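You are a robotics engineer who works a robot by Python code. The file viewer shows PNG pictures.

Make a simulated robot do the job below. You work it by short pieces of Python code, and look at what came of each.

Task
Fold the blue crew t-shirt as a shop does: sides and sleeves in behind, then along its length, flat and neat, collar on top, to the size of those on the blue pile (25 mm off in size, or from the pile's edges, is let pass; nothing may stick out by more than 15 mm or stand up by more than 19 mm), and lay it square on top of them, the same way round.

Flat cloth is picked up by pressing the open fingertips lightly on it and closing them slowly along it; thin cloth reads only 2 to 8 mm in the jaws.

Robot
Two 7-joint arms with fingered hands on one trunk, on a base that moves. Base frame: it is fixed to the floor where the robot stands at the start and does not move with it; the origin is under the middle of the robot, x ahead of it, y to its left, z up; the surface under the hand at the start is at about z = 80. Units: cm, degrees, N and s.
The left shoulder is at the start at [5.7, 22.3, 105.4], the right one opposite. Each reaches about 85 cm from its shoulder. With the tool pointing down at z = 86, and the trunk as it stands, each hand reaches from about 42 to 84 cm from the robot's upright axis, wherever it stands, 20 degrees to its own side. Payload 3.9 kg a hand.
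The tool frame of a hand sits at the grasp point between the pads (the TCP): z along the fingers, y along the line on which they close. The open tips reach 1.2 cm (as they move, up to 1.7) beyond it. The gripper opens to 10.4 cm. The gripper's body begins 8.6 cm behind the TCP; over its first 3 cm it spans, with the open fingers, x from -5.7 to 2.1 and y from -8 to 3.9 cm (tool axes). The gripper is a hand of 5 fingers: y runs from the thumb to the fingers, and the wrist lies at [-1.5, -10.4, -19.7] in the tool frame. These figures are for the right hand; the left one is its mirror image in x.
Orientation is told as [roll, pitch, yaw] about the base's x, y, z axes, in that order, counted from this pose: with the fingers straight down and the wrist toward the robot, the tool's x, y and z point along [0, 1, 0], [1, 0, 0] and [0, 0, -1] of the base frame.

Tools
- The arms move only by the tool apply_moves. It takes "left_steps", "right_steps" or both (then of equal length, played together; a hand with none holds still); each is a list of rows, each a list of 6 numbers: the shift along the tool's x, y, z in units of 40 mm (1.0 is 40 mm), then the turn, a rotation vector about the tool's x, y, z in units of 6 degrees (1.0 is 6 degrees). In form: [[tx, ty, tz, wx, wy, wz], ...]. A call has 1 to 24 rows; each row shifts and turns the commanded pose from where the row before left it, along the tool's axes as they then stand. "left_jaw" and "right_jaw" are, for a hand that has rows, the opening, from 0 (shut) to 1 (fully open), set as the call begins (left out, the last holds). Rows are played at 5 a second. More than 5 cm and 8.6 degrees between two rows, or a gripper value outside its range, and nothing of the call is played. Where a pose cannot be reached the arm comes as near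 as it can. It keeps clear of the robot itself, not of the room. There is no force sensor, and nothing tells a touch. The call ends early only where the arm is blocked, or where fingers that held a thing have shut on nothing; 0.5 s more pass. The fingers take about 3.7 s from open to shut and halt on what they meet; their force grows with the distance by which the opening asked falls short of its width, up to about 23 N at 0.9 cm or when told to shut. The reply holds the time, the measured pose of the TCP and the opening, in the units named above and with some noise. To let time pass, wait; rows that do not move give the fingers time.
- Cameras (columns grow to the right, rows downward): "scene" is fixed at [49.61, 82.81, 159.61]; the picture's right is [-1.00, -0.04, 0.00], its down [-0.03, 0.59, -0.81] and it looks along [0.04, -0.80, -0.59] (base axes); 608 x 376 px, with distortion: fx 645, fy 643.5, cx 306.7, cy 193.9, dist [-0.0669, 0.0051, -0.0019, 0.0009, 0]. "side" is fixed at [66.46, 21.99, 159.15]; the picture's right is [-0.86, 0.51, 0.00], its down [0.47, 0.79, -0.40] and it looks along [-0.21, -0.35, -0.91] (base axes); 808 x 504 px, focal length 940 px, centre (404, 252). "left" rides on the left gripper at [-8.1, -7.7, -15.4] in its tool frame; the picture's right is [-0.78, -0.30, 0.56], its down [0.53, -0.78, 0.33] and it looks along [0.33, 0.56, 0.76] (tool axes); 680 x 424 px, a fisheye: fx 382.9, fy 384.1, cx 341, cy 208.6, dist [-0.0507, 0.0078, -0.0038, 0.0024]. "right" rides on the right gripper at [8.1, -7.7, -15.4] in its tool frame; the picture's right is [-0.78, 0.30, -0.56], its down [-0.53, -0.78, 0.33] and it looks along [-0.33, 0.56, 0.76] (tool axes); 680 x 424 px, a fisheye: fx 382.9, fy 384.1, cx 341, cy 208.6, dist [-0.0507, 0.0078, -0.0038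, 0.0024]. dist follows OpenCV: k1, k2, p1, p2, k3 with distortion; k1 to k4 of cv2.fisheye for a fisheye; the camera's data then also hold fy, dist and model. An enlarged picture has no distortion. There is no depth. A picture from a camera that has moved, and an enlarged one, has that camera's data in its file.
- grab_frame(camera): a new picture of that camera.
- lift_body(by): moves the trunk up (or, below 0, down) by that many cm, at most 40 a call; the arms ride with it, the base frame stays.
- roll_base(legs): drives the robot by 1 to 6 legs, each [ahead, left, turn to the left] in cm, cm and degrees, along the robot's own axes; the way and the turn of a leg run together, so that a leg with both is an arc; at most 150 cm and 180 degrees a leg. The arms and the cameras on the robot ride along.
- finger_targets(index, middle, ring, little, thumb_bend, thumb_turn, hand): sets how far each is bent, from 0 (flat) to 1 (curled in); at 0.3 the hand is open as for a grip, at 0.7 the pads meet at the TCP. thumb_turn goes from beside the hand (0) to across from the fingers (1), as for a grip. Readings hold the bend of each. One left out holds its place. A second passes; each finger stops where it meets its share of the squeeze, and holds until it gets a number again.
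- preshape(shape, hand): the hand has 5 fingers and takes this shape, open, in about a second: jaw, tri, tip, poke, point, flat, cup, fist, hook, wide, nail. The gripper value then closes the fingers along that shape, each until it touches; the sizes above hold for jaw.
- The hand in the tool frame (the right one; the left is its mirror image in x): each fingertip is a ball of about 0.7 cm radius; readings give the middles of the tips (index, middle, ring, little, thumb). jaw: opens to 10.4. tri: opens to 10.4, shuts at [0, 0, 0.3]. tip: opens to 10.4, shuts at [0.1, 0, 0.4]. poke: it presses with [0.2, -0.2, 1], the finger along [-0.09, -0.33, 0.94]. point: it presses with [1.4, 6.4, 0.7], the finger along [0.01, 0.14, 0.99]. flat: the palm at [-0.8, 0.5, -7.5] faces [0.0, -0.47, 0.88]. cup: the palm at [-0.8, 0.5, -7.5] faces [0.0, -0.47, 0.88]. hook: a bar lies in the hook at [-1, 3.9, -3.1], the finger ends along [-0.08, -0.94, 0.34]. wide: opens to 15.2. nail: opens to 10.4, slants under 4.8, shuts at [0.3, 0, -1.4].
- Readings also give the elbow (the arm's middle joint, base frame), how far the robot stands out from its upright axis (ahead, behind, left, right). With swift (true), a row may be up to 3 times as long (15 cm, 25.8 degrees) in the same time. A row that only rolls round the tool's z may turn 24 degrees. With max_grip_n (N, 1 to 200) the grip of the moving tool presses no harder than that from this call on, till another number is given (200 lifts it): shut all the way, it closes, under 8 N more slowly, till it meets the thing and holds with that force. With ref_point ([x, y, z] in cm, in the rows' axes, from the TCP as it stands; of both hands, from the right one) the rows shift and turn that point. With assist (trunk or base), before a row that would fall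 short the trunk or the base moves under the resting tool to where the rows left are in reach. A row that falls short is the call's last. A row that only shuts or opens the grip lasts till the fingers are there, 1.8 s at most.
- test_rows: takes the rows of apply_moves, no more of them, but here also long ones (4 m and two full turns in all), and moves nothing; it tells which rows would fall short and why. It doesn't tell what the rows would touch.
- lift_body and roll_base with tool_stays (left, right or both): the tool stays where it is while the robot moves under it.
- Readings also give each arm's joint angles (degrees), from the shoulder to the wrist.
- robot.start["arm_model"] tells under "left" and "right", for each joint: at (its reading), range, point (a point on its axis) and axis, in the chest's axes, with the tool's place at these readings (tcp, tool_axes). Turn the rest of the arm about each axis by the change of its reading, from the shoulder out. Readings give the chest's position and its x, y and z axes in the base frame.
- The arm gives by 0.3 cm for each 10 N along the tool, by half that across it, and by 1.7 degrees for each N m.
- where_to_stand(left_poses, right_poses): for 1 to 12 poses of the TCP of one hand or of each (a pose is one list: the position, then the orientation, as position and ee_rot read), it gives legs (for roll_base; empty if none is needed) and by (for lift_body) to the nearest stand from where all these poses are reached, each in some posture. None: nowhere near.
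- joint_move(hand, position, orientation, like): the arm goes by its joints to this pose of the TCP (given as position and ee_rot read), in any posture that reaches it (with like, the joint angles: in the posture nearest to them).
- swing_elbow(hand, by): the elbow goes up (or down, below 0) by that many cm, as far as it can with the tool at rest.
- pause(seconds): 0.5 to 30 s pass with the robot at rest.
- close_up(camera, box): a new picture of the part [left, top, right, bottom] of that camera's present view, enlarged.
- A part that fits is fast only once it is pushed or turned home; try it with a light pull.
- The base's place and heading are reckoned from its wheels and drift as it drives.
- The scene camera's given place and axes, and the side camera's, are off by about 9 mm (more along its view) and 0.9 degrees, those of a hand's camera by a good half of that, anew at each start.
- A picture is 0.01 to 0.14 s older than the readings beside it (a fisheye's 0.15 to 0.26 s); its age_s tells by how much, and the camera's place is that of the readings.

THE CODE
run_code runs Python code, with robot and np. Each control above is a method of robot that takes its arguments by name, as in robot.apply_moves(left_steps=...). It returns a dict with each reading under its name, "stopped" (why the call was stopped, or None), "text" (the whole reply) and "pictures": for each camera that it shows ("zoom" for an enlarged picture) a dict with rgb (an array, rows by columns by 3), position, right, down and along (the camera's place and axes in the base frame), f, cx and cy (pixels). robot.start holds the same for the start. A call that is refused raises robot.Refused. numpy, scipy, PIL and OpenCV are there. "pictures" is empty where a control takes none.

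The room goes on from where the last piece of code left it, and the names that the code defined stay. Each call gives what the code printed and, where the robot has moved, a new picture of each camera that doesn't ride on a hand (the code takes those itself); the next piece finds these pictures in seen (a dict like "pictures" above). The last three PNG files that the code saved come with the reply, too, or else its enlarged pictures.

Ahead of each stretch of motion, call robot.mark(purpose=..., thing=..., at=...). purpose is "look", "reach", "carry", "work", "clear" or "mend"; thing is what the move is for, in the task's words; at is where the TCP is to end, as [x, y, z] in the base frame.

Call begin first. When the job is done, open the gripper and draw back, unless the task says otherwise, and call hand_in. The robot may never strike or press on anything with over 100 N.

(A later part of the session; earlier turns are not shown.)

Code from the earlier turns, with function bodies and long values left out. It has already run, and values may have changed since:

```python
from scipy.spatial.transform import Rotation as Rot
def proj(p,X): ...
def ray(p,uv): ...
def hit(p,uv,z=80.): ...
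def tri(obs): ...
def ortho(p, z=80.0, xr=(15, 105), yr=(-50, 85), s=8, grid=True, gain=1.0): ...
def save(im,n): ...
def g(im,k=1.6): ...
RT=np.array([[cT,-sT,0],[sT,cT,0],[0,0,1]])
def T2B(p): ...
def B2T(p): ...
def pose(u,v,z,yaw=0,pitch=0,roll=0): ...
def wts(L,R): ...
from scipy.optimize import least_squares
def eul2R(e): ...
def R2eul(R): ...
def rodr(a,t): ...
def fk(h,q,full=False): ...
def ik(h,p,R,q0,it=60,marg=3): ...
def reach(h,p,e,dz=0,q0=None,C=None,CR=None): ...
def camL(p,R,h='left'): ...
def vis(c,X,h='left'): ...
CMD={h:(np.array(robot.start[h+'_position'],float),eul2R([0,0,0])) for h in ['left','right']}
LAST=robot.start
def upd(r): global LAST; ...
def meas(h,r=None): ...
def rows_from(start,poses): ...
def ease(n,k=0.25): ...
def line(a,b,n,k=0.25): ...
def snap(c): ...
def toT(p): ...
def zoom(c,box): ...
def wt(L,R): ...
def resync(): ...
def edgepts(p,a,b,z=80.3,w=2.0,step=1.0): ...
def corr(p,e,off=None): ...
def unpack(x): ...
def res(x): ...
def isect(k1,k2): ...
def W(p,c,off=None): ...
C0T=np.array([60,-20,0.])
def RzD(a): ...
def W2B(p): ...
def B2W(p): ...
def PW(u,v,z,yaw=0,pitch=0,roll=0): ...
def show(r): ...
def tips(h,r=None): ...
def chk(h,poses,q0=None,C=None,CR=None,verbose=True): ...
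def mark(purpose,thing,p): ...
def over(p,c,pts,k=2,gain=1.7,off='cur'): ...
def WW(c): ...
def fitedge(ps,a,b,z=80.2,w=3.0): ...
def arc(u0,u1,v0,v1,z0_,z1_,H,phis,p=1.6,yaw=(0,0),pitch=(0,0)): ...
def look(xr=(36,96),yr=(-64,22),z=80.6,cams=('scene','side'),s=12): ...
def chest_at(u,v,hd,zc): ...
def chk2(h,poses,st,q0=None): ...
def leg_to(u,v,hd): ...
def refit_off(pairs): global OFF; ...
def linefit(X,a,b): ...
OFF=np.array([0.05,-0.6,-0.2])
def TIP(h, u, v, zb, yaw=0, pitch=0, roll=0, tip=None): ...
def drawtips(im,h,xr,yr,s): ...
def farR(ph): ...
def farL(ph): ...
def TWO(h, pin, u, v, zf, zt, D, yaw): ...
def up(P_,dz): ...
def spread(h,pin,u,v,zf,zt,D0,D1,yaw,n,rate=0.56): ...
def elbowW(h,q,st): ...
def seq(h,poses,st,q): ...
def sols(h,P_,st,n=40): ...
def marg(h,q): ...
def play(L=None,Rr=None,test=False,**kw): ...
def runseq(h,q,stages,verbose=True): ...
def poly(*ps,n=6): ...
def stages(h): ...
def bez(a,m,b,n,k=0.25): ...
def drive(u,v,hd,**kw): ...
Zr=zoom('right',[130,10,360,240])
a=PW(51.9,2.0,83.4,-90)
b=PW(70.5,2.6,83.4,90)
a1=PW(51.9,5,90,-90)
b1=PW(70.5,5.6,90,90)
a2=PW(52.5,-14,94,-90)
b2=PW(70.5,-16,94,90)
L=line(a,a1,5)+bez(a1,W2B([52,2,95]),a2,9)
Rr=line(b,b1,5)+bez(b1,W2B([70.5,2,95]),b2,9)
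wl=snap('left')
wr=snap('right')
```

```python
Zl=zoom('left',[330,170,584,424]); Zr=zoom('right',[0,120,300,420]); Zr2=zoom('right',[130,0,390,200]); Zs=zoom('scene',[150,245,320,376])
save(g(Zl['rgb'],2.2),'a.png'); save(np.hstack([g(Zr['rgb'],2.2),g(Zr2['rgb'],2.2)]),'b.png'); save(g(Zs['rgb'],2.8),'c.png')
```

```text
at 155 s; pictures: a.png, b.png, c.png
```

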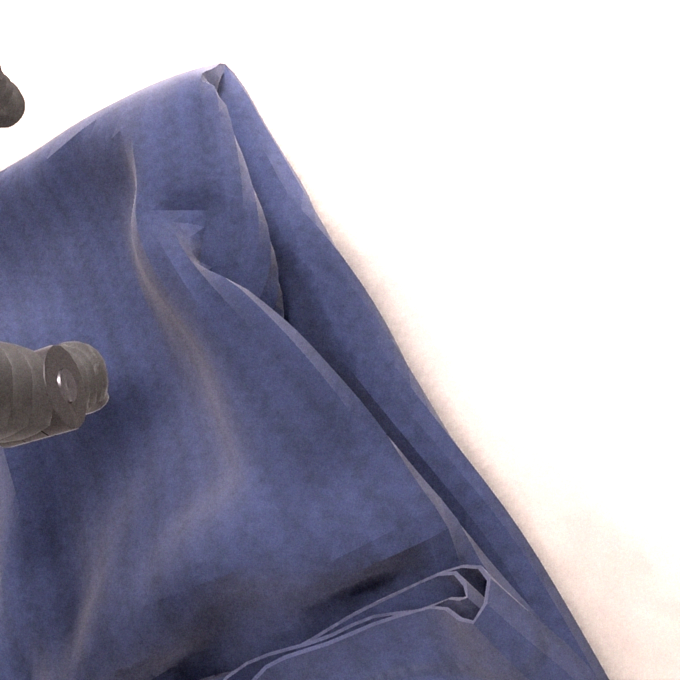

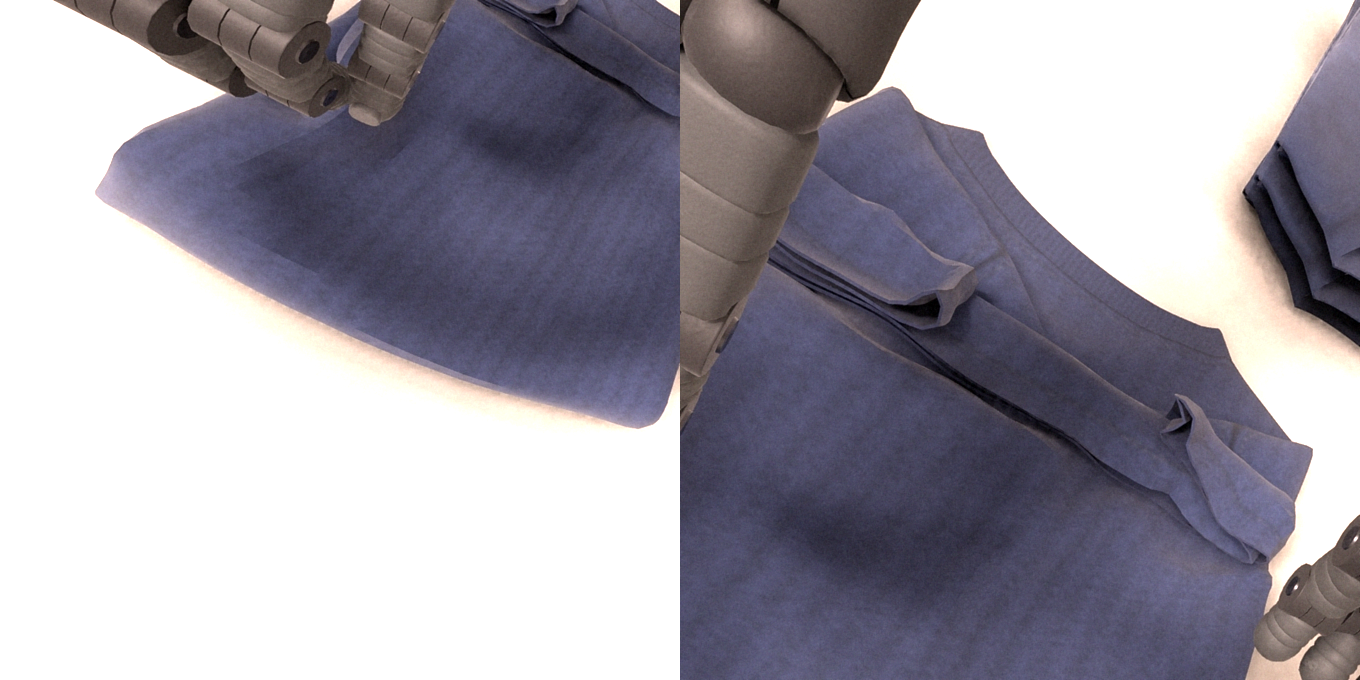

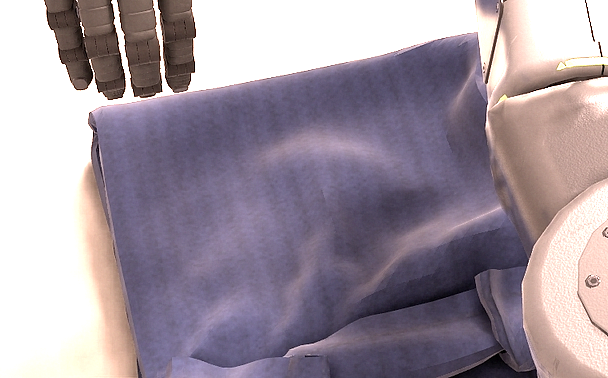

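```python
def HB(h,u,v,z,fl=0,roll=0):
    # fl: tilt in the turning-over sense (outer fingertip up); roll: wrist leans to the robot
    R=eul2R([0,0,-90 if h=='left' else 90])
    R=Rot.from_euler('y',-roll,degrees=True).as_matrix()@Rot.from_euler('x',-fl,degrees=True).as_matrix()@R
    return (W2B([u,v,z]),RT@RzD(-OFF[2])@R)
P_=HB('right',0,0,0,20,10); print(RT.T@P_[1])
uL,uR=55.3,68.3; dU=16.2
def layB(h,roll,fl=25):
    u=(uL if h=='left' else uR)+dU
    return poly(HB(h,u,15,117,10,roll),HB(h,u,32,104,15,roll),HB(h,u,54,87.5,fl,roll),HB(h,u,56,92,fl,roll),n=2)
qL0=np.array(LAST['left_joint angles']); qR0=np.array(LAST['right_joint angles'])
out=[]
for roll in [0,12]:
  for ub in [22,24]:
    for vb in [22,28,34,40]:
      for hd in [0,8,16,24]:
        st=(ub,vb,hd,119.4)
        eL,qL=seq('left',layB('left',roll),st,qL0); eR,qR=seq('right',layB('right',roll),st,qR0)
        out.append((max(eL,eR),roll,st,eL,eR,elbowW('left',qL,st)[0].round(0).tolist()))
out.sort(key=lambda a:a[0])
for o in out[:16]: print(o)
print([o for o in out if o[1]==0][:4])
```

```text
[[-0.98  0.06  0.16]
 [-0.    0.94 -0.34]
 [-0.17 -0.34 -0.93]]
(0.0, 12, (22, 40, 16, 119.4), 0.0, 0.0, [41.0, 81.0, 105.0])
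(0.0, 12, (24, 34, 24, 119.4), 0.0, 0.0, [40.0, 75.0, 107.0])
(0.0, 12, (24, 40, 16, 119.4), 0.0, 0.0, [41.0, 82.0, 105.0])
(0.2, 12, (22, 34, 24, 119.4), 0.0, 0.2, [40.0, 72.0, 108.0])
(0.5, 12, (24, 40, 24, 119.4), 0.5, 0.0, [41.0, 81.0, 110.0])
(0.8, 12, (24, 40, 8, 119.4), 0.0, 0.8, [42.0, 85.0, 106.0])
(1.6, 0, (24, 40, 16, 119.4), 0.0, 1.6, [43.0, 80.0, 106.0])
(1.6, 12, (24, 34, 16, 119.4), 0.0, 1.6, [40.0, 78.0, 106.0])
(2.0, 0, (24, 34, 24, 119.4), 0.0, 2.0, [43.0, 72.0, 108.0])
(2.1, 12, (22, 40, 24, 119.4), 2.1, 0.0, [40.0, 78.0, 109.0])
(2.5, 12, (24, 28, 24, 119.4), 0.0, 2.5, [40.0, 69.0, 108.0])
(2.8, 0, (22, 40, 16, 119.4), 0.1, 2.8, [44.0, 80.0, 111.0])
(2.8, 0, (24, 40, 24, 119.4), 2.8, 0.0, [43.0, 78.0, 109.0])
(2.9, 12, (22, 34, 16, 119.4), 0.0, 2.9, [40.0, 76.0, 106.0])
(3.1, 0, (22, 34, 24, 119.4), 0.7, 3.1, [44.0, 68.0, 112.0])
(3.4, 12, (24, 40, 0, 119.4), 0.0, 3.4, [43.0, 87.0, 107.0])
[(1.6, 0, (24, 40, 16, 119.4), 0.0, 1.6, [43.0, 80.0, 106.0]), (2.0, 0, (24, 34, 24, 119.4), 0.0, 2.0, [43.0, 72.0, 108.0]), (2.8, 0, (22, 40, 16, 119.4), 0.1, 2.8, [44.0, 80.0, 111.0]), (2.8, 0, (24, 40, 24, 119.4), 2.8, 0.0, [43.0, 78.0, 109.0])]
at 155 s; pictures: none, as the robot has not moved
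```

```python
ws=WW('scene'); wd=WW('side')
X,e=tri([(ws,(481,225)),(wd,(672,112))]); print('joint face (old stand)',X,e)
for uv in [(481,225),(470,248),(440,205)]:
    d=ray(ws,uv)[0]; o=ws['position']; print([ (o+d*(v-o[1])/d[1]).round(1).tolist() for v in [-15,-17,-19]])
Za=zoom('scene',[440,170,608,376]); Zb2=zoom('side',[600,40,808,260])
save(g(Za['rgb'],2.8),'a.png'); save(g(Zb2['rgb'],2.8),'b.png')
```

```text
joint face (old stand) [ 20.71 -12.42  90.02] [0.27, 0.27]
[[18.5, -15.0, 87.7], [17.0, -17.0, 85.8], [15.5, -19.0, 83.9]]
[[19.8, -15.0, 82.6], [18.3, -17.0, 80.5], [16.8, -19.0, 78.5]]
[[27.7, -15.0, 94.2], [26.4, -17.0, 92.5], [25.1, -19.0, 90.7]]
at 155 s; pictures: a.png, b.png
```

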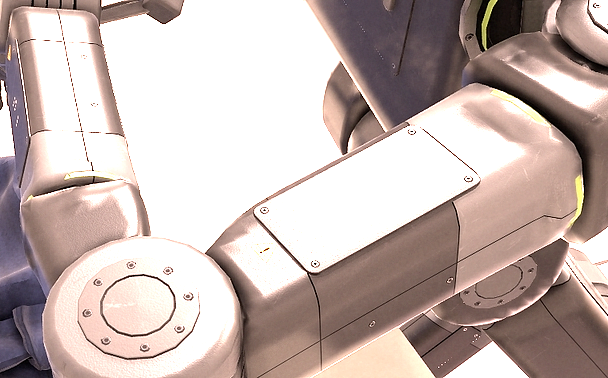

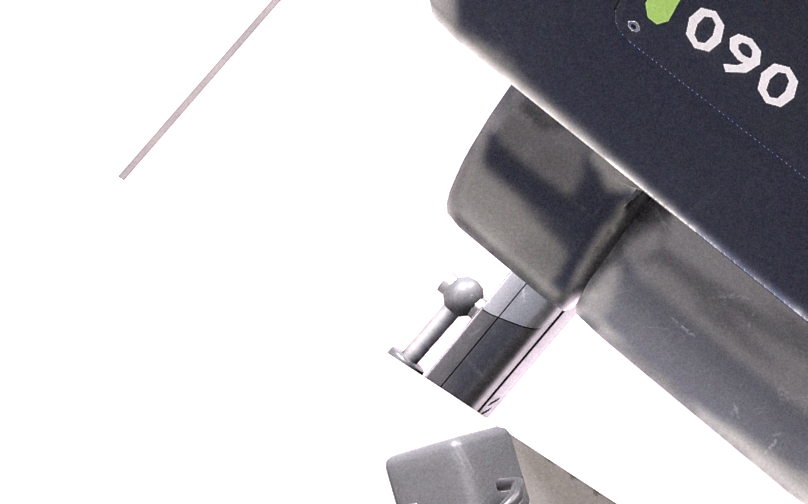

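```python
def seqm(h,poses,st,q):
    C,CR=chest_at(*st); es=[]; mm=999
    for p,R in poses:
        q,e=ik(h,CR.T@(p-C),CR.T@R,q); es.append(e); mm=min(mm,marg(h,q))
    return round(float(max(es)),1),round(mm),q
for roll in [14]:
  for hd in [22,26]:
    for vb in [-20,-14,-8]:
        line_=[]
        for h,q in [('left',qL0),('right',qR0)]:
            u=uL if h=='left' else uR; st=(21.5,vb,hd,119.4)
            e0,m0,q=seqm(h,[HB(h,u,-18,92,0,roll)],st,q)
            e1,m1,q=seqm(h,poly(HB(h,u,-18,92,0,roll),HB(h,u,-21,81.5,-8,roll),n=2),st,q); el=elbowW(h,q,st)[0].round(0)
            vh=vb-14
            e2,m2,q=seqm(h,poly(HB(h,u,-21,81.5,15,roll),HB(h,u+3,-21,100,10,roll),HB(h,u+dU,vh,120,10,roll),n=3),st,q)
            st=(21.5,33,hd,119.4)
            e3,m3,q=seqm(h,poly(HB(h,u+dU,19,120,10,roll),HB(h,u+dU,54,87.5,25,roll),HB(h,u+dU,56,92,25,roll),n=3),st,q)
            line_.append((h,e1,m1,el.tolist(),e2,m2,e3,m3))
        print(roll,hd,vb,line_)
```

```text
14 22 -20 [('left', 0.0, 30, [43.0, 15.0, 108.0], 0.6, 3, 0.0, 20), ('right', 0.0, 9, [55.0, -61.0, 110.0], 0.0, 3, 1.3, 3)]
14 22 -14 [('left', 0.0, 20, [45.0, 15.0, 108.0], 0.6, 3, 0.0, 20), ('right', 0.0, 18, [54.0, -57.0, 115.0], 0.0, 3, 1.3, 3)]
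14 22 -8 [('left', 0.0, 10, [46.0, 16.0, 108.0], 0.6, 3, 0.0, 20), ('right', 0.0, 27, [50.0, -55.0, 116.0], 0.0, 13, 1.3, 3)]
14 26 -20 [('left', 0.0, 26, [41.0, 14.0, 108.0], 2.6, 3, 0.0, 16), ('right', 0.0, 9, [55.0, -61.0, 109.0], 0.0, 3, 0.0, 10)]
14 26 -14 [('left', 0.0, 16, [43.0, 15.0, 108.0], 2.6, 3, 0.0, 16), ('right', 0.0, 16, [55.0, -57.0, 116.0], 0.0, 3, 0.0, 10)]
14 26 -8 [('left', 0.0, 6, [44.0, 15.0, 109.0], 2.5, 3, 0.0, 16), ('right', 0.0, 24, [51.0, -54.0, 117.0], 0.0, 12, 0.0, 10)]
at 155 s; pictures: none, as the robot has not moved
```

```python
mark('reach','folded edge of the blue crew t-shirt',PW(55.3,-21,82)[0])
r=drive(21.3,-11,24,tool_stays='both'); resync()
wl=snap('left'); wr=snap('right')
save(np.hstack([ortho(WW(c),z=81,xr=(40,85),yr=(-35,20),s=14,gain=2) for c in ['side','scene']]),'b.png')
save(np.hstack([ortho(WW(c),z=81,xr=(40,85),yr=(-35,20),s=14,gain=1.8) for c in ['left','right']]),'c.png')
```

```text
t 159.8 stopped None
left W [ 52.49 -13.57  93.97] rot [ -0.    0.1 -89.5] open 6.42 err [-0.01  0.43 -0.03] q [78.7, 5.9, -87.5, 101.9, 90.7, -58.9, -21.8]
right W [ 70.57 -15.44  93.96] rot [ 0.   0.  90.7] open 6.39 err [ 0.07  0.56 -0.04] q [86.1, 68.5, -93.5, 107.0, -73.6, 50.6, 143.8]
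base W [ 21.26 -10.51] 24.6 chest [ 19.22 -11.73 119.47] 1.6
at 160 s; pictures: scene, side, b.png, c.png
```

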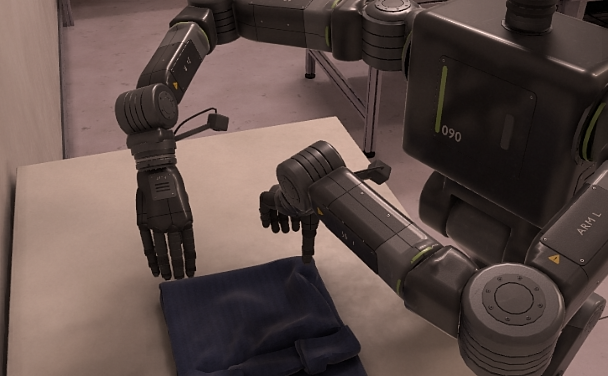

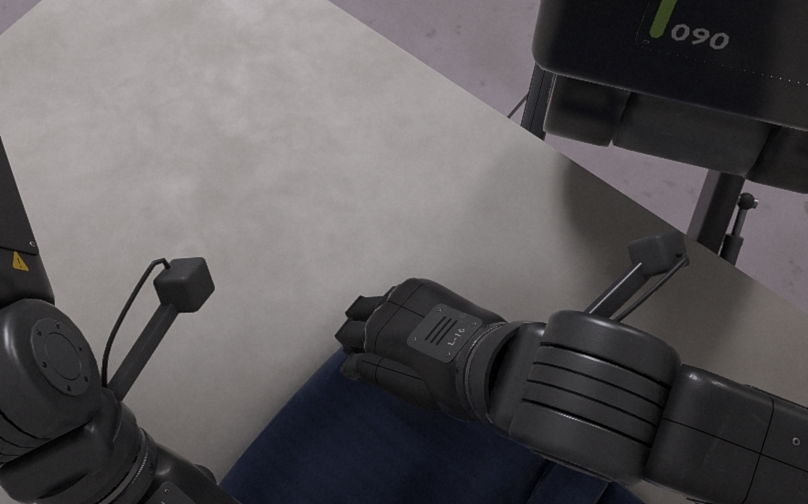

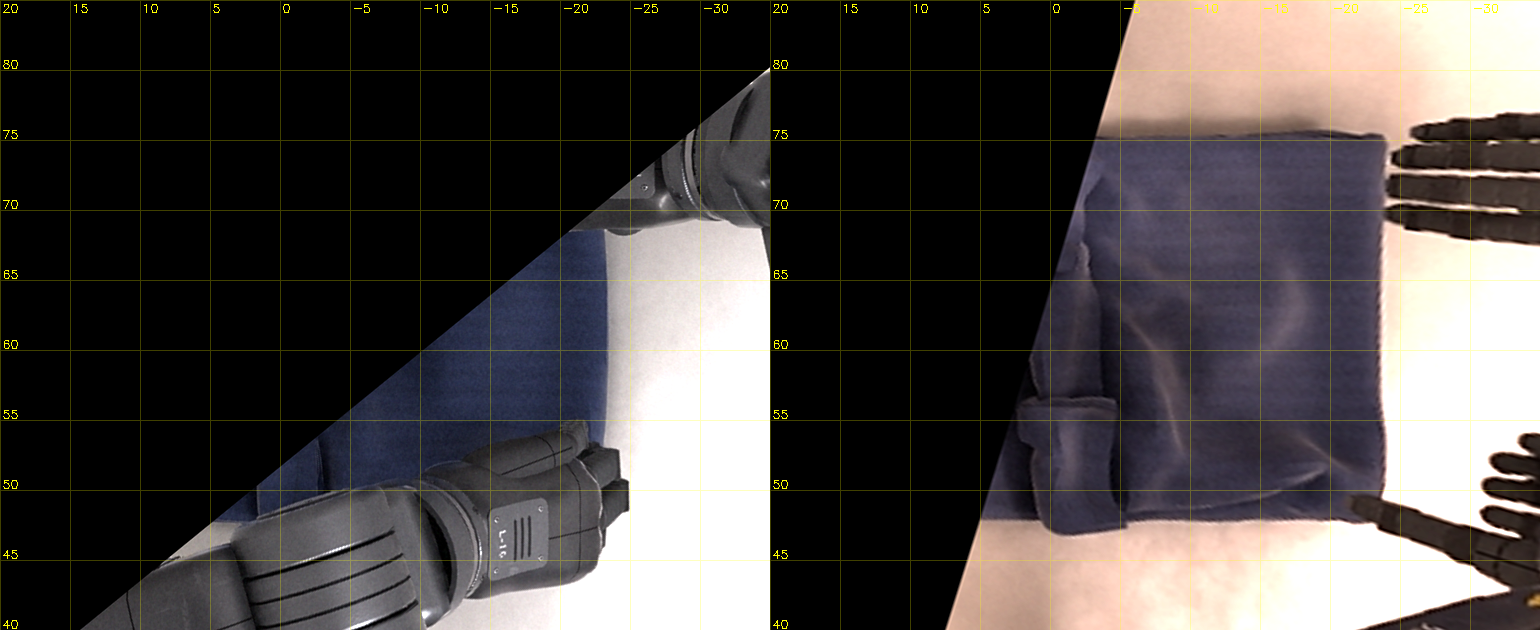

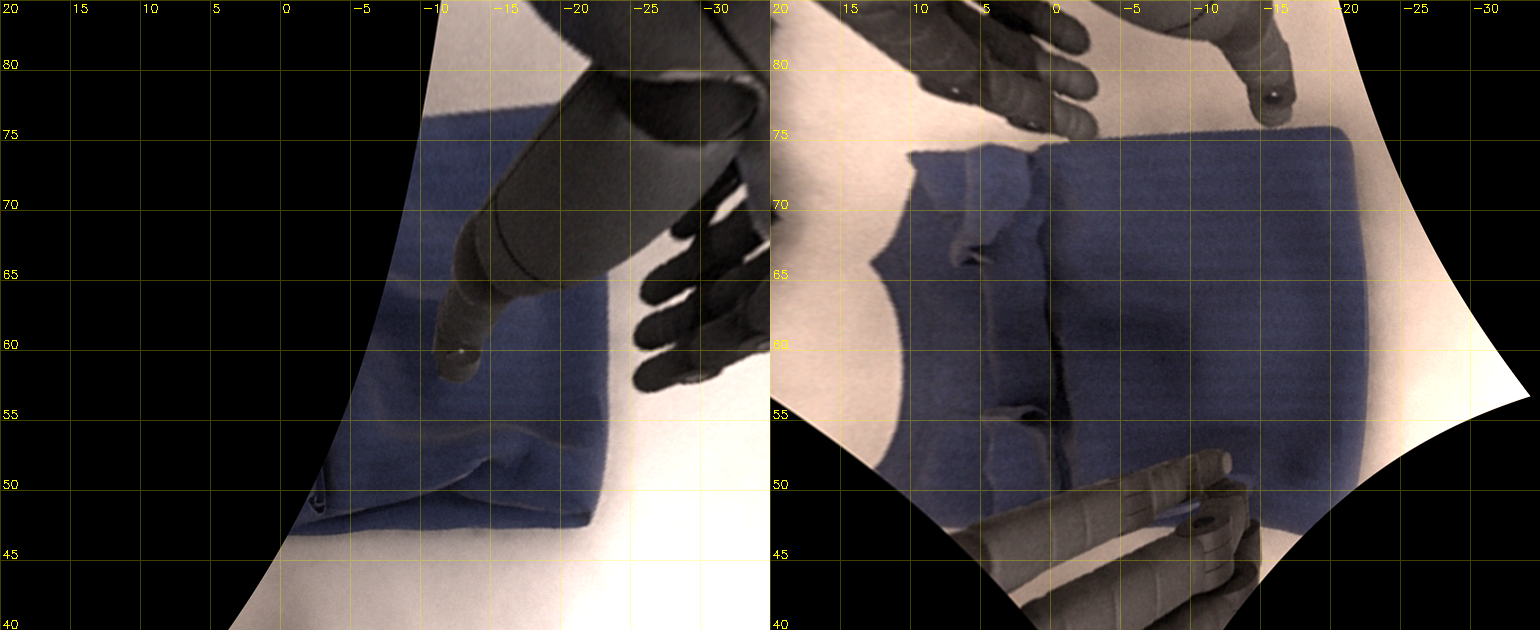

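```python
def fitOFF(pairs,o0):
    def f(o):
        return np.concatenate([(RzD(o[2])@(B2T(p)-C0T)+C0T+[o[0],o[1],0])[:2]-w for p,w in pairs]+[[(o[2]-o0)*3]])
    return least_squares(f,OFF).x
OFF=fitOFF([(meas('left')[0],np.array([52.43,-14.02])),(meas('right')[0],np.array([70.48,-16.03]))],OFF[2]-0.55); print(OFF)
ROLL=13
def GB(h,u,vin,zin,D,fl,roll=ROLL):
    sg=1 if h=='left' else -1
    idx=np.array([-0.58*sg,D/2-0.1,0.36]); th=np.array([0,-D/2-0.03,0.31])
    inner,outer=(th,idx) if h=='left' else (idx,th)
    R=HB(h,0,0,0,fl,roll)[1]; p=W2B([u,vin,zin+0.7])-R@inner
    return (p,R),B2W(p+R@outer)-[0,0,.7]
for h,u in [('left',55.3),('right',67.7)]:
    for fl in [-5,-6,-7,-8,-9]: print(h,fl,GB(h,u,-18.8,80.75,5.6,fl)[1])
```

```text
[-0.08 -1.11 -0.75]
left -5 [ 54.85 -24.3   80.1 ]
left -6 [ 54.88 -24.29  80.01]
left -7 [ 54.9  -24.28  79.91]
left -8 [ 54.92 -24.27  79.82]
left -9 [ 54.94 -24.25  79.73]
right -5 [ 68.36 -24.31  80.46]
right -6 [ 68.38 -24.3   80.37]
right -7 [ 68.41 -24.29  80.27]
right -8 [ 68.43 -24.28  80.18]
right -9 [ 68.45 -24.27  80.09]
at 160 s; pictures: none, as the robot has not moved
```

```python
gl=GB('left',55.3,-18.8,80.75,5.6,-5.5)[0]; gr=GB('right',67.7,-18.8,80.75,5.6,-9.2)[0]
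L=line(CMD['left'],up(gl,3.5),9); Rr=line(CMD['right'],up(gr,3.5),9)
print(chk('left',L+[gl],verbose=False),chk('right',Rr+[gr],verbose=False))
r=play(L,Rr,test=True)
if 'every row' in r['text']:
    r=play(L,Rr,left_jaw=0.40,right_jaw=0.40)
    for h in ['left','right']: print(tips(h)[[0,1,2,4]])
    wl=WW('left'); wr=WW('right')
    save(np.hstack([drawtips(ortho(w_,z=81,xr=(44,78),yr=(-32,-8),s=24,gain=2),h,(44,78),(-32,-8),24) for w_,h in [(wl,'left'),(wr,'right')]]),'a.png')
    save(np.vstack([g(wl['rgb'],1.8),g(wr['rgb'],1.9)]),'b.png')
```

```text
(np.float64(0.0), array([  70.06,   -9.4 , -102.29,   87.68,   63.5 ,  -47.53,  -14.07])) (np.float64(0.0), array([ 64.81,  77.99, -98.87, 109.27, -64.92,  18.06, 108.15]))
every row is in reach
left fingertips at the last pose, as now bent (base frame): [[60.1, -3.7, 84.1], [61.6, -3.1, 84.5], [63.0, -2.6, 85.3], [64.3, -2.5, 86.8], [57.6, 3.7, 85.1]]
right fingertips at the last pose, as now bent (base frame): [[69.2, 8.1, 85.1], [70.7, 8.7, 85.5], [72.2, 9.3, 86.2], [73.3, 9.8, 87.8], [72.7, 1.3, 84.1]]
t 162.6 stopped None
left W [ 55.33 -21.63  85.02] rot [ 12.9   5.4 -88.9] open 4.09 err [0.04 0.02 0.03] q [66.2, -8.2, -92.6, 91.1, 61.3, -57.9, -17.2]
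right W [ 68.29 -21.49  85.04] rot [-13.   -8.8  92.1] open 4.12 err [0.01 0.03 0.03] q [69.1, 81.1, -97.6, 113.4, -70.6, 22.5, 116.7]
base W [ 21.23 -10.64] 24.0 chest [ 19.14 -11.96 119.46] 1.5
[[ 54.9  -24.33  84.21]
 [ 56.6  -24.4   84.62]
 [ 58.03 -24.39  85.38]
 [ 55.33 -18.84  85.02]]
[[ 67.58 -18.74  84.97]
 [ 69.34 -18.69  85.35]
 [ 71.02 -18.65  85.96]
 [ 68.48 -24.3   84.25]]
at 163 s; pictures: scene, side, a.png, b.png
```

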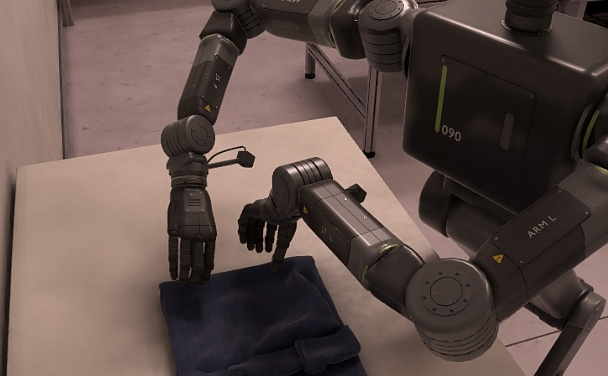

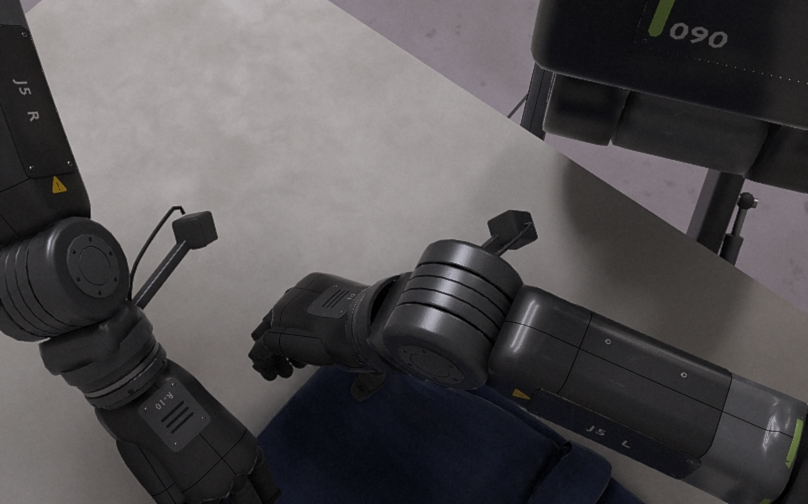

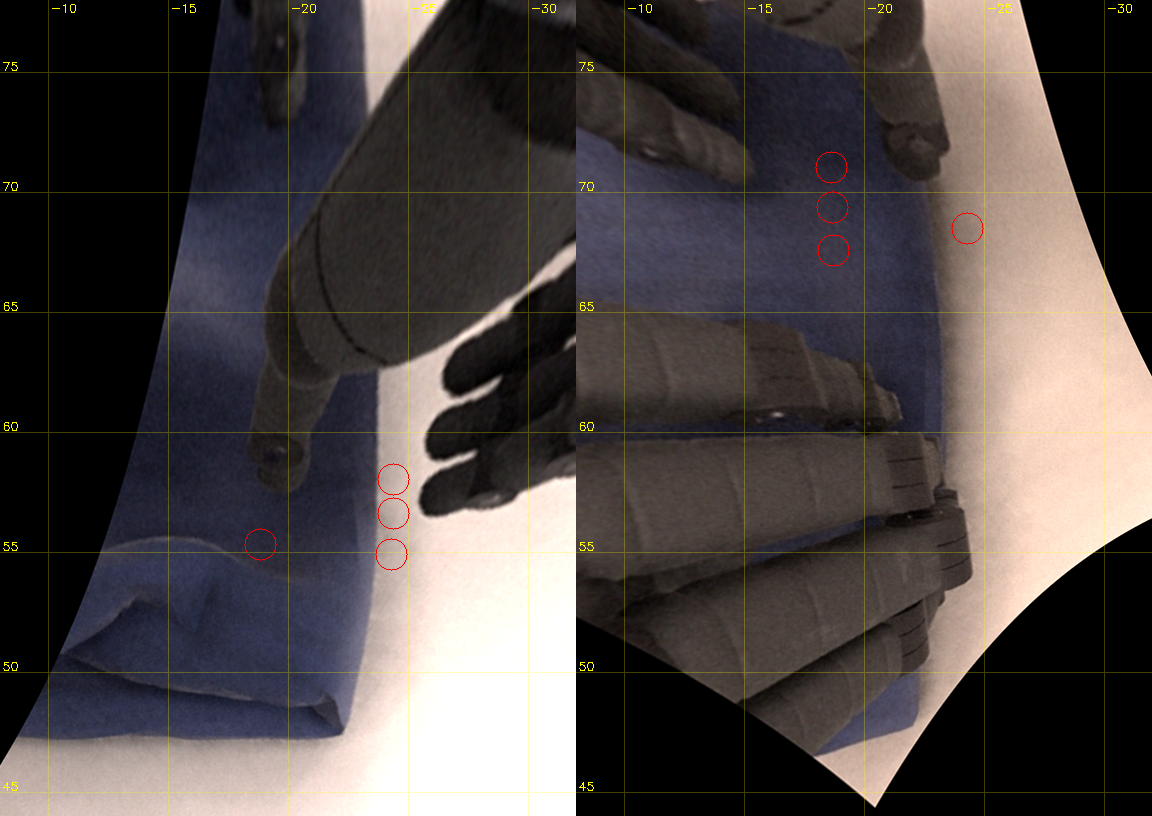

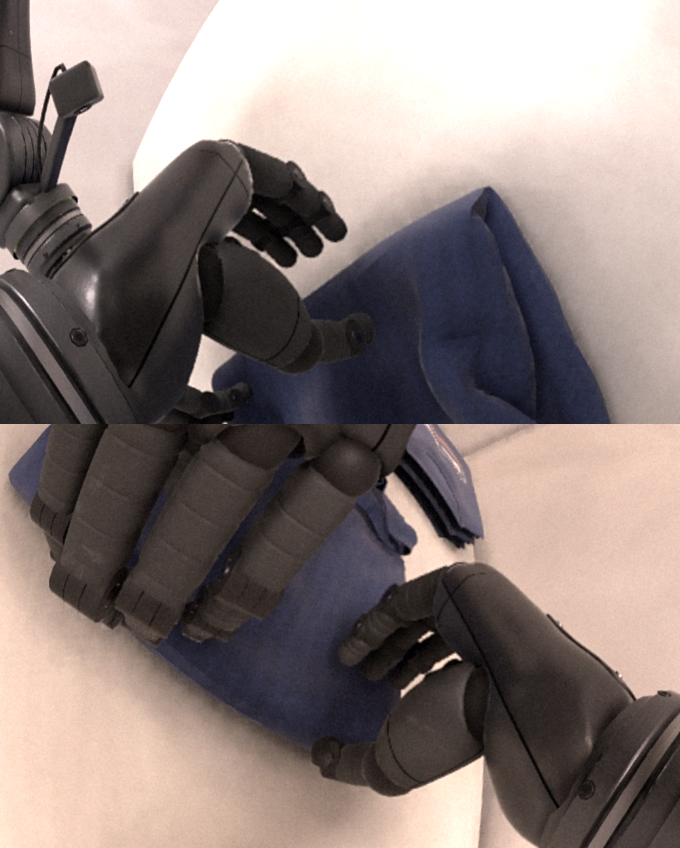

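```python
gl=GB('left',55.3,-19.0,80.75,5.6,-5.5)[0]; gr=GB('right',67.7,-18.7,80.75,5.6,-9.2)[0]
def scoop(h,u,vin,fl0,n=8):
    out=[]
    for i in range(n):
        t=np.clip((i-0.3)/4.0,0,1); D=5.6-3.3*np.clip((i+2)/6,0,1); fl=fl0+(14-fl0)*t
        out.append(GB(h,u,vin-(5.6-D)/2,80.75+0.1*t,D,fl)[0])
    return out
L=scoop('left',55.3,-19.0,-5.5); Rr=scoop('right',67.7,-18.7,-9.2)
r=play(line(CMD['left'],gl,5)+L,line(CMD['right'],gr,5)+Rr,test=True)
if 'every row' in r['text']:
    r=play(line(CMD['left'],gl,5),line(CMD['right'],gr,5))
    for h in ['left','right']: print(tips(h)[[0,1,2,4]])
    Zl0=zoom('left',[250,150,490,390]); Zr0=zoom('right',[190,150,430,390])
    save(np.hstack([g(Zl0['rgb'],2.2),g(Zr0['rgb'],2.2)]),'a.png')
```

```text
every row is in reach
left fingertips at the last pose, as now bent (base frame): [[59.4, -3.0, 82.3], [61.0, -2.4, 82.7], [62.3, -1.7, 83.4], [63.5, -1.2, 85.0], [58.3, 2.4, 81.2]]
right fingertips at the last pose, as now bent (base frame): [[69.7, 7.2, 81.2], [71.2, 7.9, 81.5], [72.6, 8.6, 82.2], [73.5, 9.5, 83.7], [71.9, 2.2, 82.7]]
t 164.1 stopped None
left W [ 55.22 -21.83  81.65] rot [ 13.    5.4 -88.9] open 4.12 err [-0.07  0.02  0.16] q [60.1, -8.3, -92.5, 87.8, 57.2, -57.3, -20.7]
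right W [ 68.25 -21.38  81.68] rot [-13.   -8.8  92.1] open 4.12 err [-0.03  0.04  0.17] q [64.7, 78.0, -98.3, 109.7, -67.0, 18.4, 110.5]
base W [ 21.23 -10.64] 24.0 chest [ 19.08 -11.96 119.48] 1.5
[[ 54.79 -24.53  80.84]
 [ 56.49 -24.6   81.26]
 [ 57.92 -24.6   82.02]
 [ 55.22 -19.05  81.65]]
[[ 67.54 -18.63  81.61]
 [ 69.3  -18.58  81.99]
 [ 70.98 -18.54  82.6 ]
 [ 68.44 -24.19  80.89]]
at 164 s; pictures: scene, side, a.png
```

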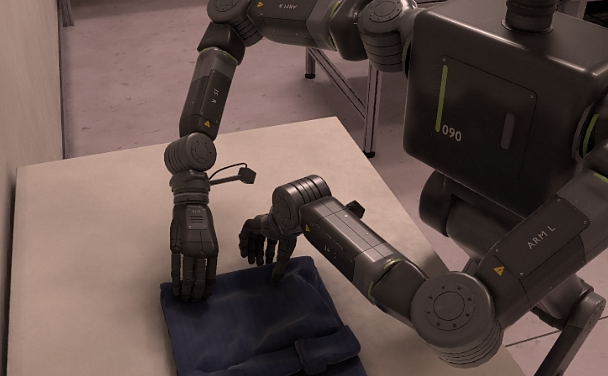

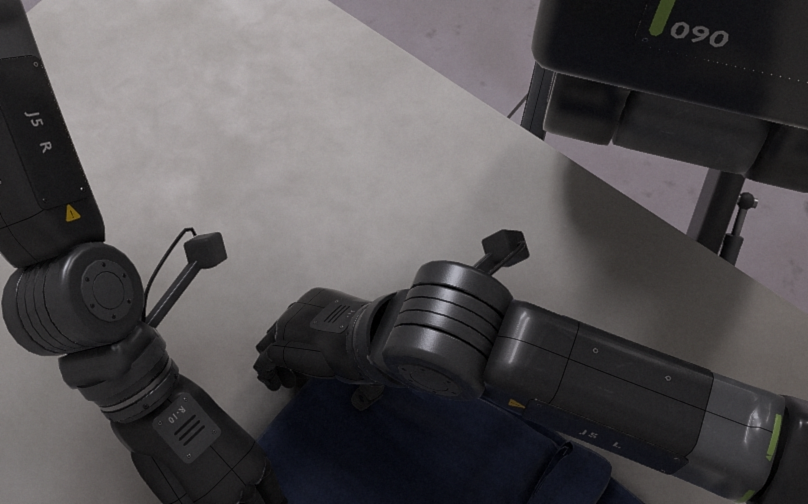

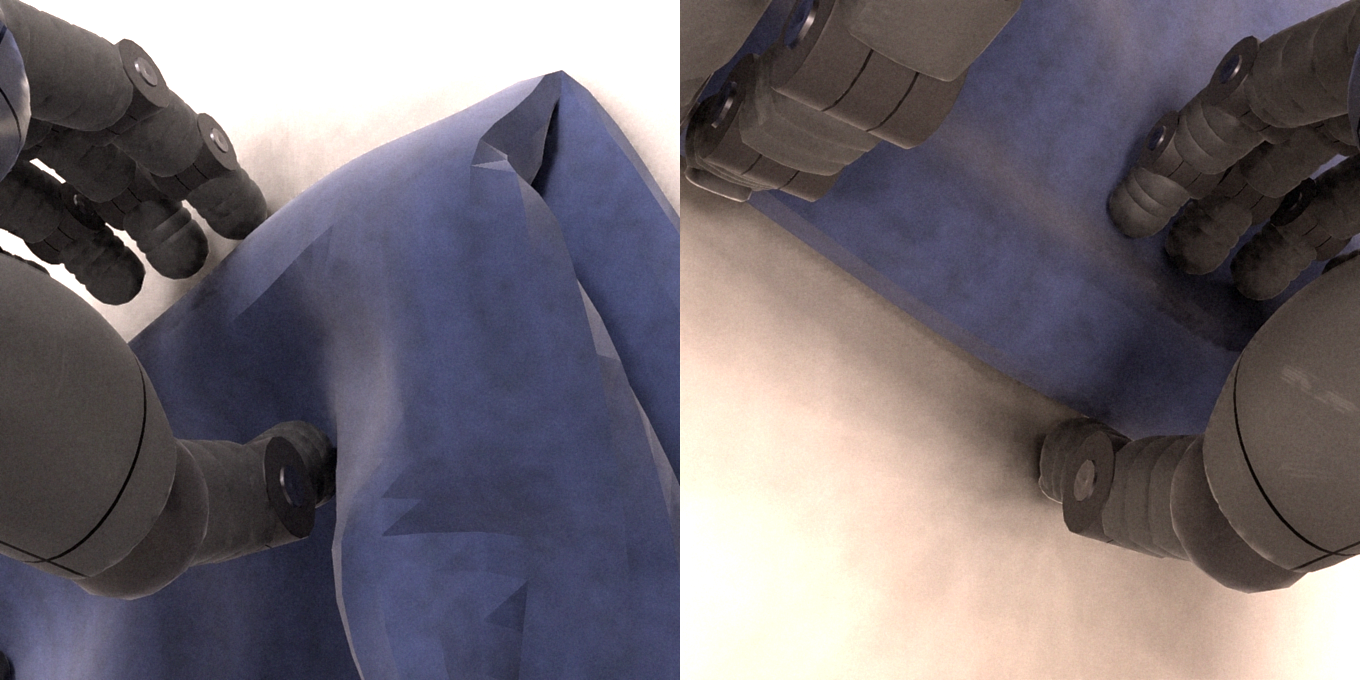

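```python
mark('work','grip the folded edge of the blue crew t-shirt',L[-1][0])
r=play(L,Rr,left_jaw=0.0,right_jaw=0.0)
for h in ['left','right']: print(r[h+'_fingertips'],r[h+'_bend'])
Zl0=zoom('left',[250,150,490,390]); Zr0=zoom('right',[190,150,430,390]); Zs=zoom('scene',[150,235,330,340])
save(np.hstack([g(Zl0['rgb'],2.2),g(Zr0['rgb'],2.2)]),'a.png'); save(g(Zs['rgb'],2.8),'b.png')
```

```text
t 167.8 stopped None
left W [ 55.23 -21.69  82.25] rot [ 13.5 -13.3 -93.1] open 0.0 err [0.06 0.03 0.13] q [54.2, 1.2, -87.9, 90.0, 71.3, -41.6, -40.7]
right W [ 68.09 -21.17  82.42] rot [-13.7  13.5  86.7] open 0.06 err [-0.05  0.12  0.15] q [77.5, 69.6, -104.4, 116.8, -116.7, 42.7, 167.6]
base W [ 21.23 -10.64] 24.0 chest [ 19.08 -11.89 119.52] 1.5
[[-0.72, 0.65, 0.45], [1.3, 0.37, 0.58], [2.76, -0.01, 0.1], [4.28, 0.25, -1.19], [-0.01, -1.22, 0.32]] [0.67, 0.7, 0.72, 0.72, 0.67, 1.0]
[[0.87, 0.88, 0.31], [-1.1, 0.75, 0.51], [-2.79, 0.27, 0.05], [-4.16, 0.42, -1.22], [0.16, -1.0, 0.32]] [0.68, 0.69, 0.71, 0.71, 0.69, 1.0]
at 168 s; pictures: scene, side, a.png, b.png
```

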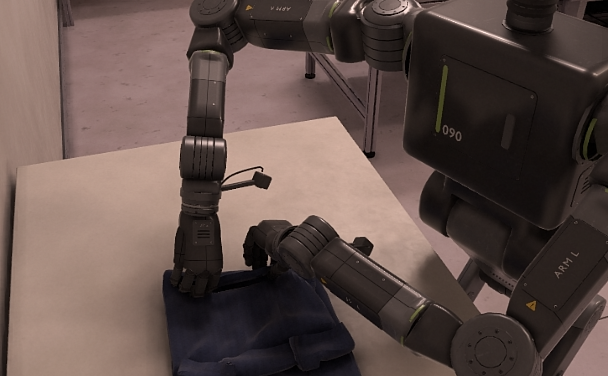

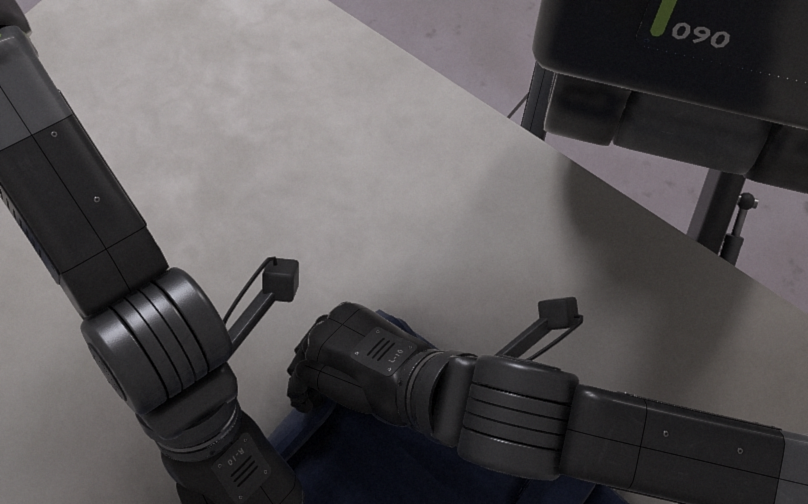

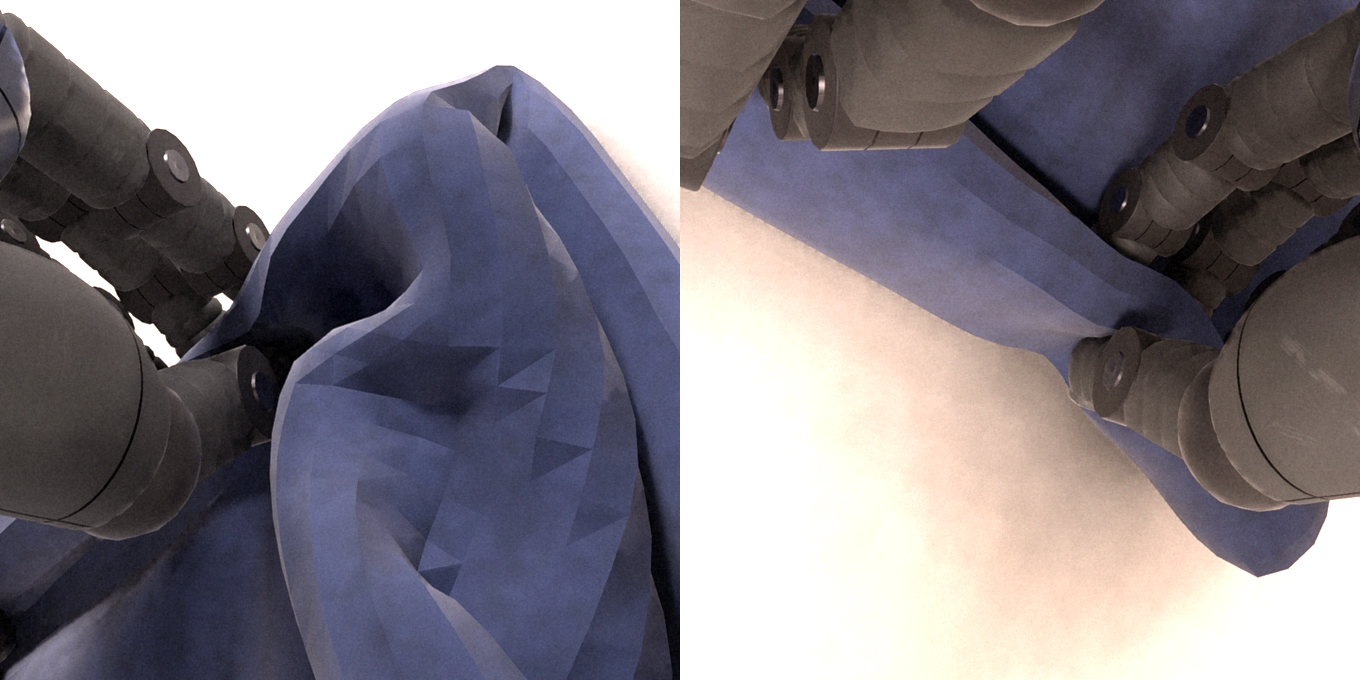

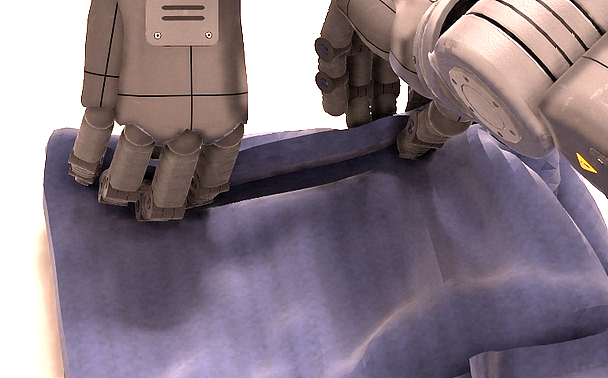

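```python
uL,uR=55.2,68.15
a=HB('left',uL+1.5,-19.0,99,6,ROLL); b=HB('right',uR+1.5,-18.6,99.1,6,ROLL)
a2=HB('left',uL+dU,-21,119,6,ROLL); b2=HB('right',uR+dU,-20.6,119.1,6,ROLL)
L=line(CMD['left'],a,11); Rr=line(CMD['right'],b,11)
r=play(L+line(a,a2,12),Rr+line(b,b2,12),test=True)
if 'every row' in r['text']:
    mark('carry','folded blue crew t-shirt to the blue pile',HB('left',uL+dU,54,87)[0])
    r=play(L,Rr)
    wl=snap('left'); wr=snap('right')
    save(np.vstack([g(wl['rgb'],1.8),g(wr['rgb'],1.9)]),'a.png')
    Zs=zoom('scene',[120,170,400,376]); save(g(Zs['rgb'],2.8),'b.png')
```

```text
every row is in reach
left fingertips at the last pose, as now bent (base frame): [[73.5, 5.6, 118.5], [75.2, 6.5, 118.9], [76.3, 7.4, 119.6], [77.5, 7.8, 121.2], [73.5, 7.5, 118.6]]
right fingertips at the last pose, as now bent (base frame): [[84.7, 12.0, 118.5], [86.5, 12.6, 118.9], [88.1, 12.7, 119.7], [89.1, 13.3, 121.3], [86.0, 10.5, 119.0]]
t 171.4 stopped None
left W [ 56.75 -18.98  99.  ] rot [ 13.1  -6.  -91.6] open 0.0 err [0.05 0.02 0.  ] q [73.0, -0.5, -76.2, 99.9, 77.3, -61.5, -24.0]
right W [ 69.61 -18.64  99.11] rot [-12.9   6.   88.6] open 0.06 err [-0.04 -0.04  0.01] q [93.9, 74.3, -92.0, 120.5, -89.8, 56.8, 156.7]
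base W [ 21.23 -10.64] 24.0 chest [ 19.17 -11.89 119.53] 1.5
at 171 s; pictures: scene, side, a.png, b.png
```

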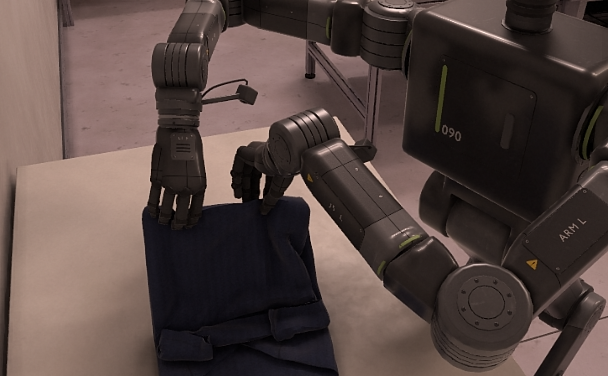

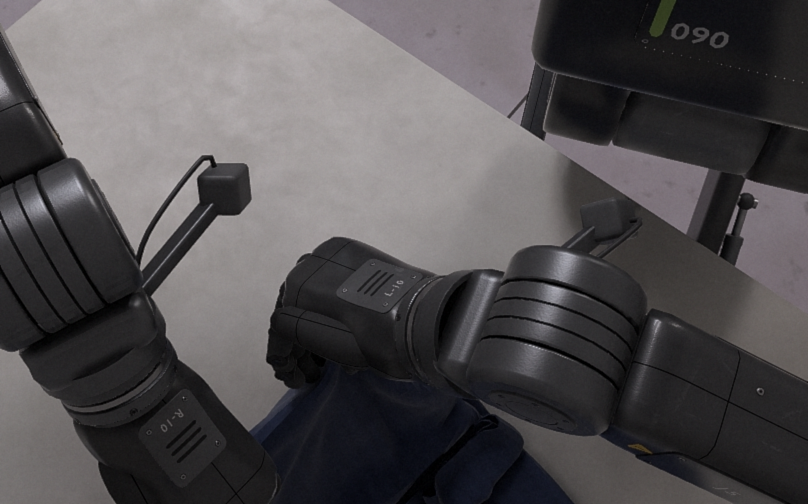

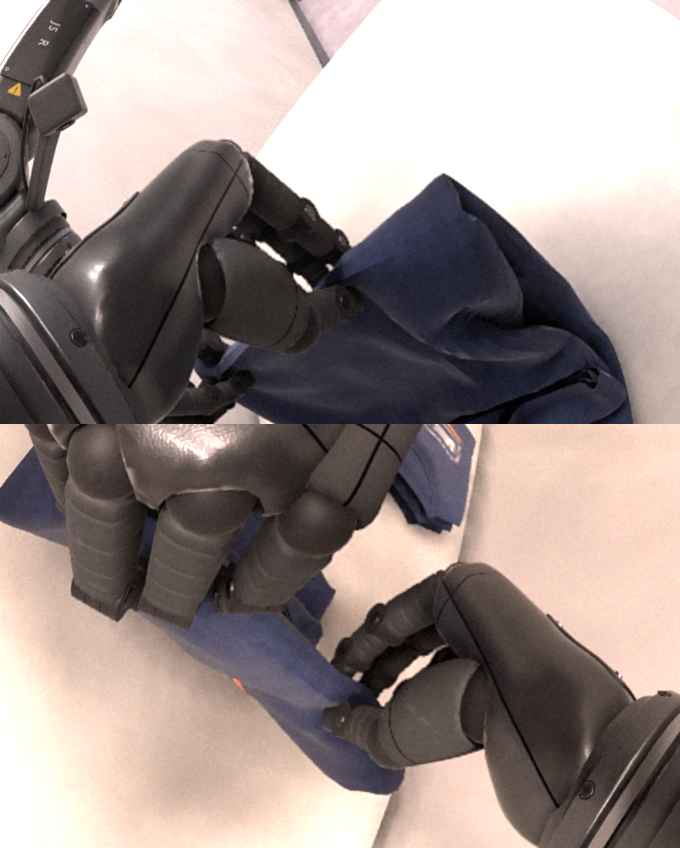

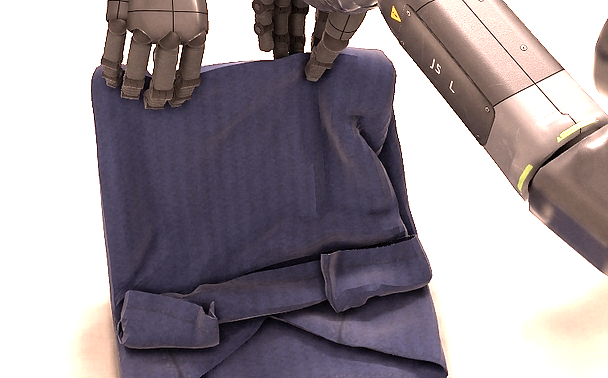

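```python
L=bez(a,W2B([uL+4,-20.5,117]),a2,16); Rr=bez(b,W2B([uR+4,-20.1,117.1]),b2,16)
r=play(L,Rr,test=True)
if 'every row' in r['text']:
    r=play(L,Rr)
    wl=snap('left'); wr=snap('right')
    save(np.vstack([g(wl['rgb'],1.8),g(wr['rgb'],1.9)]),'a.png')
    Zs=zoom('scene',[0,60,330,330]); save(g(Zs['rgb'],2.8),'b.png')
```

```text
every row is in reach
left fingertips at the last pose, as now bent (base frame): [[73.6, 5.6, 118.5], [75.2, 6.4, 118.9], [76.3, 7.4, 119.6], [77.5, 7.8, 121.2], [73.5, 7.5, 118.6]]
right fingertips at the last pose, as now bent (base frame): [[84.7, 12.1, 118.5], [86.6, 12.6, 118.9], [88.2, 12.7, 119.7], [89.1, 13.3, 121.2], [86.0, 10.5, 119.0]]
t 175.2 stopped None
left W [ 71.48 -20.97 119.03] rot [ 13.1  -6.  -91.6] open 0.0 err [0.08 0.04 0.03] q [110.2, -21.6, -80.0, 39.4, 126.0, -68.9, -57.1]
right W [ 84.3  -20.56 119.14] rot [-13.1   6.1  88.6] open 0.06 err [-0.06  0.04  0.04] q [111.2, 54.4, -82.5, 72.6, -72.2, 85.3, 132.8]
base W [ 21.23 -10.64] 24.0 chest [ 19.28 -11.93 119.5 ] 1.6
at 177 s; pictures: scene, side, a.png, b.png
```

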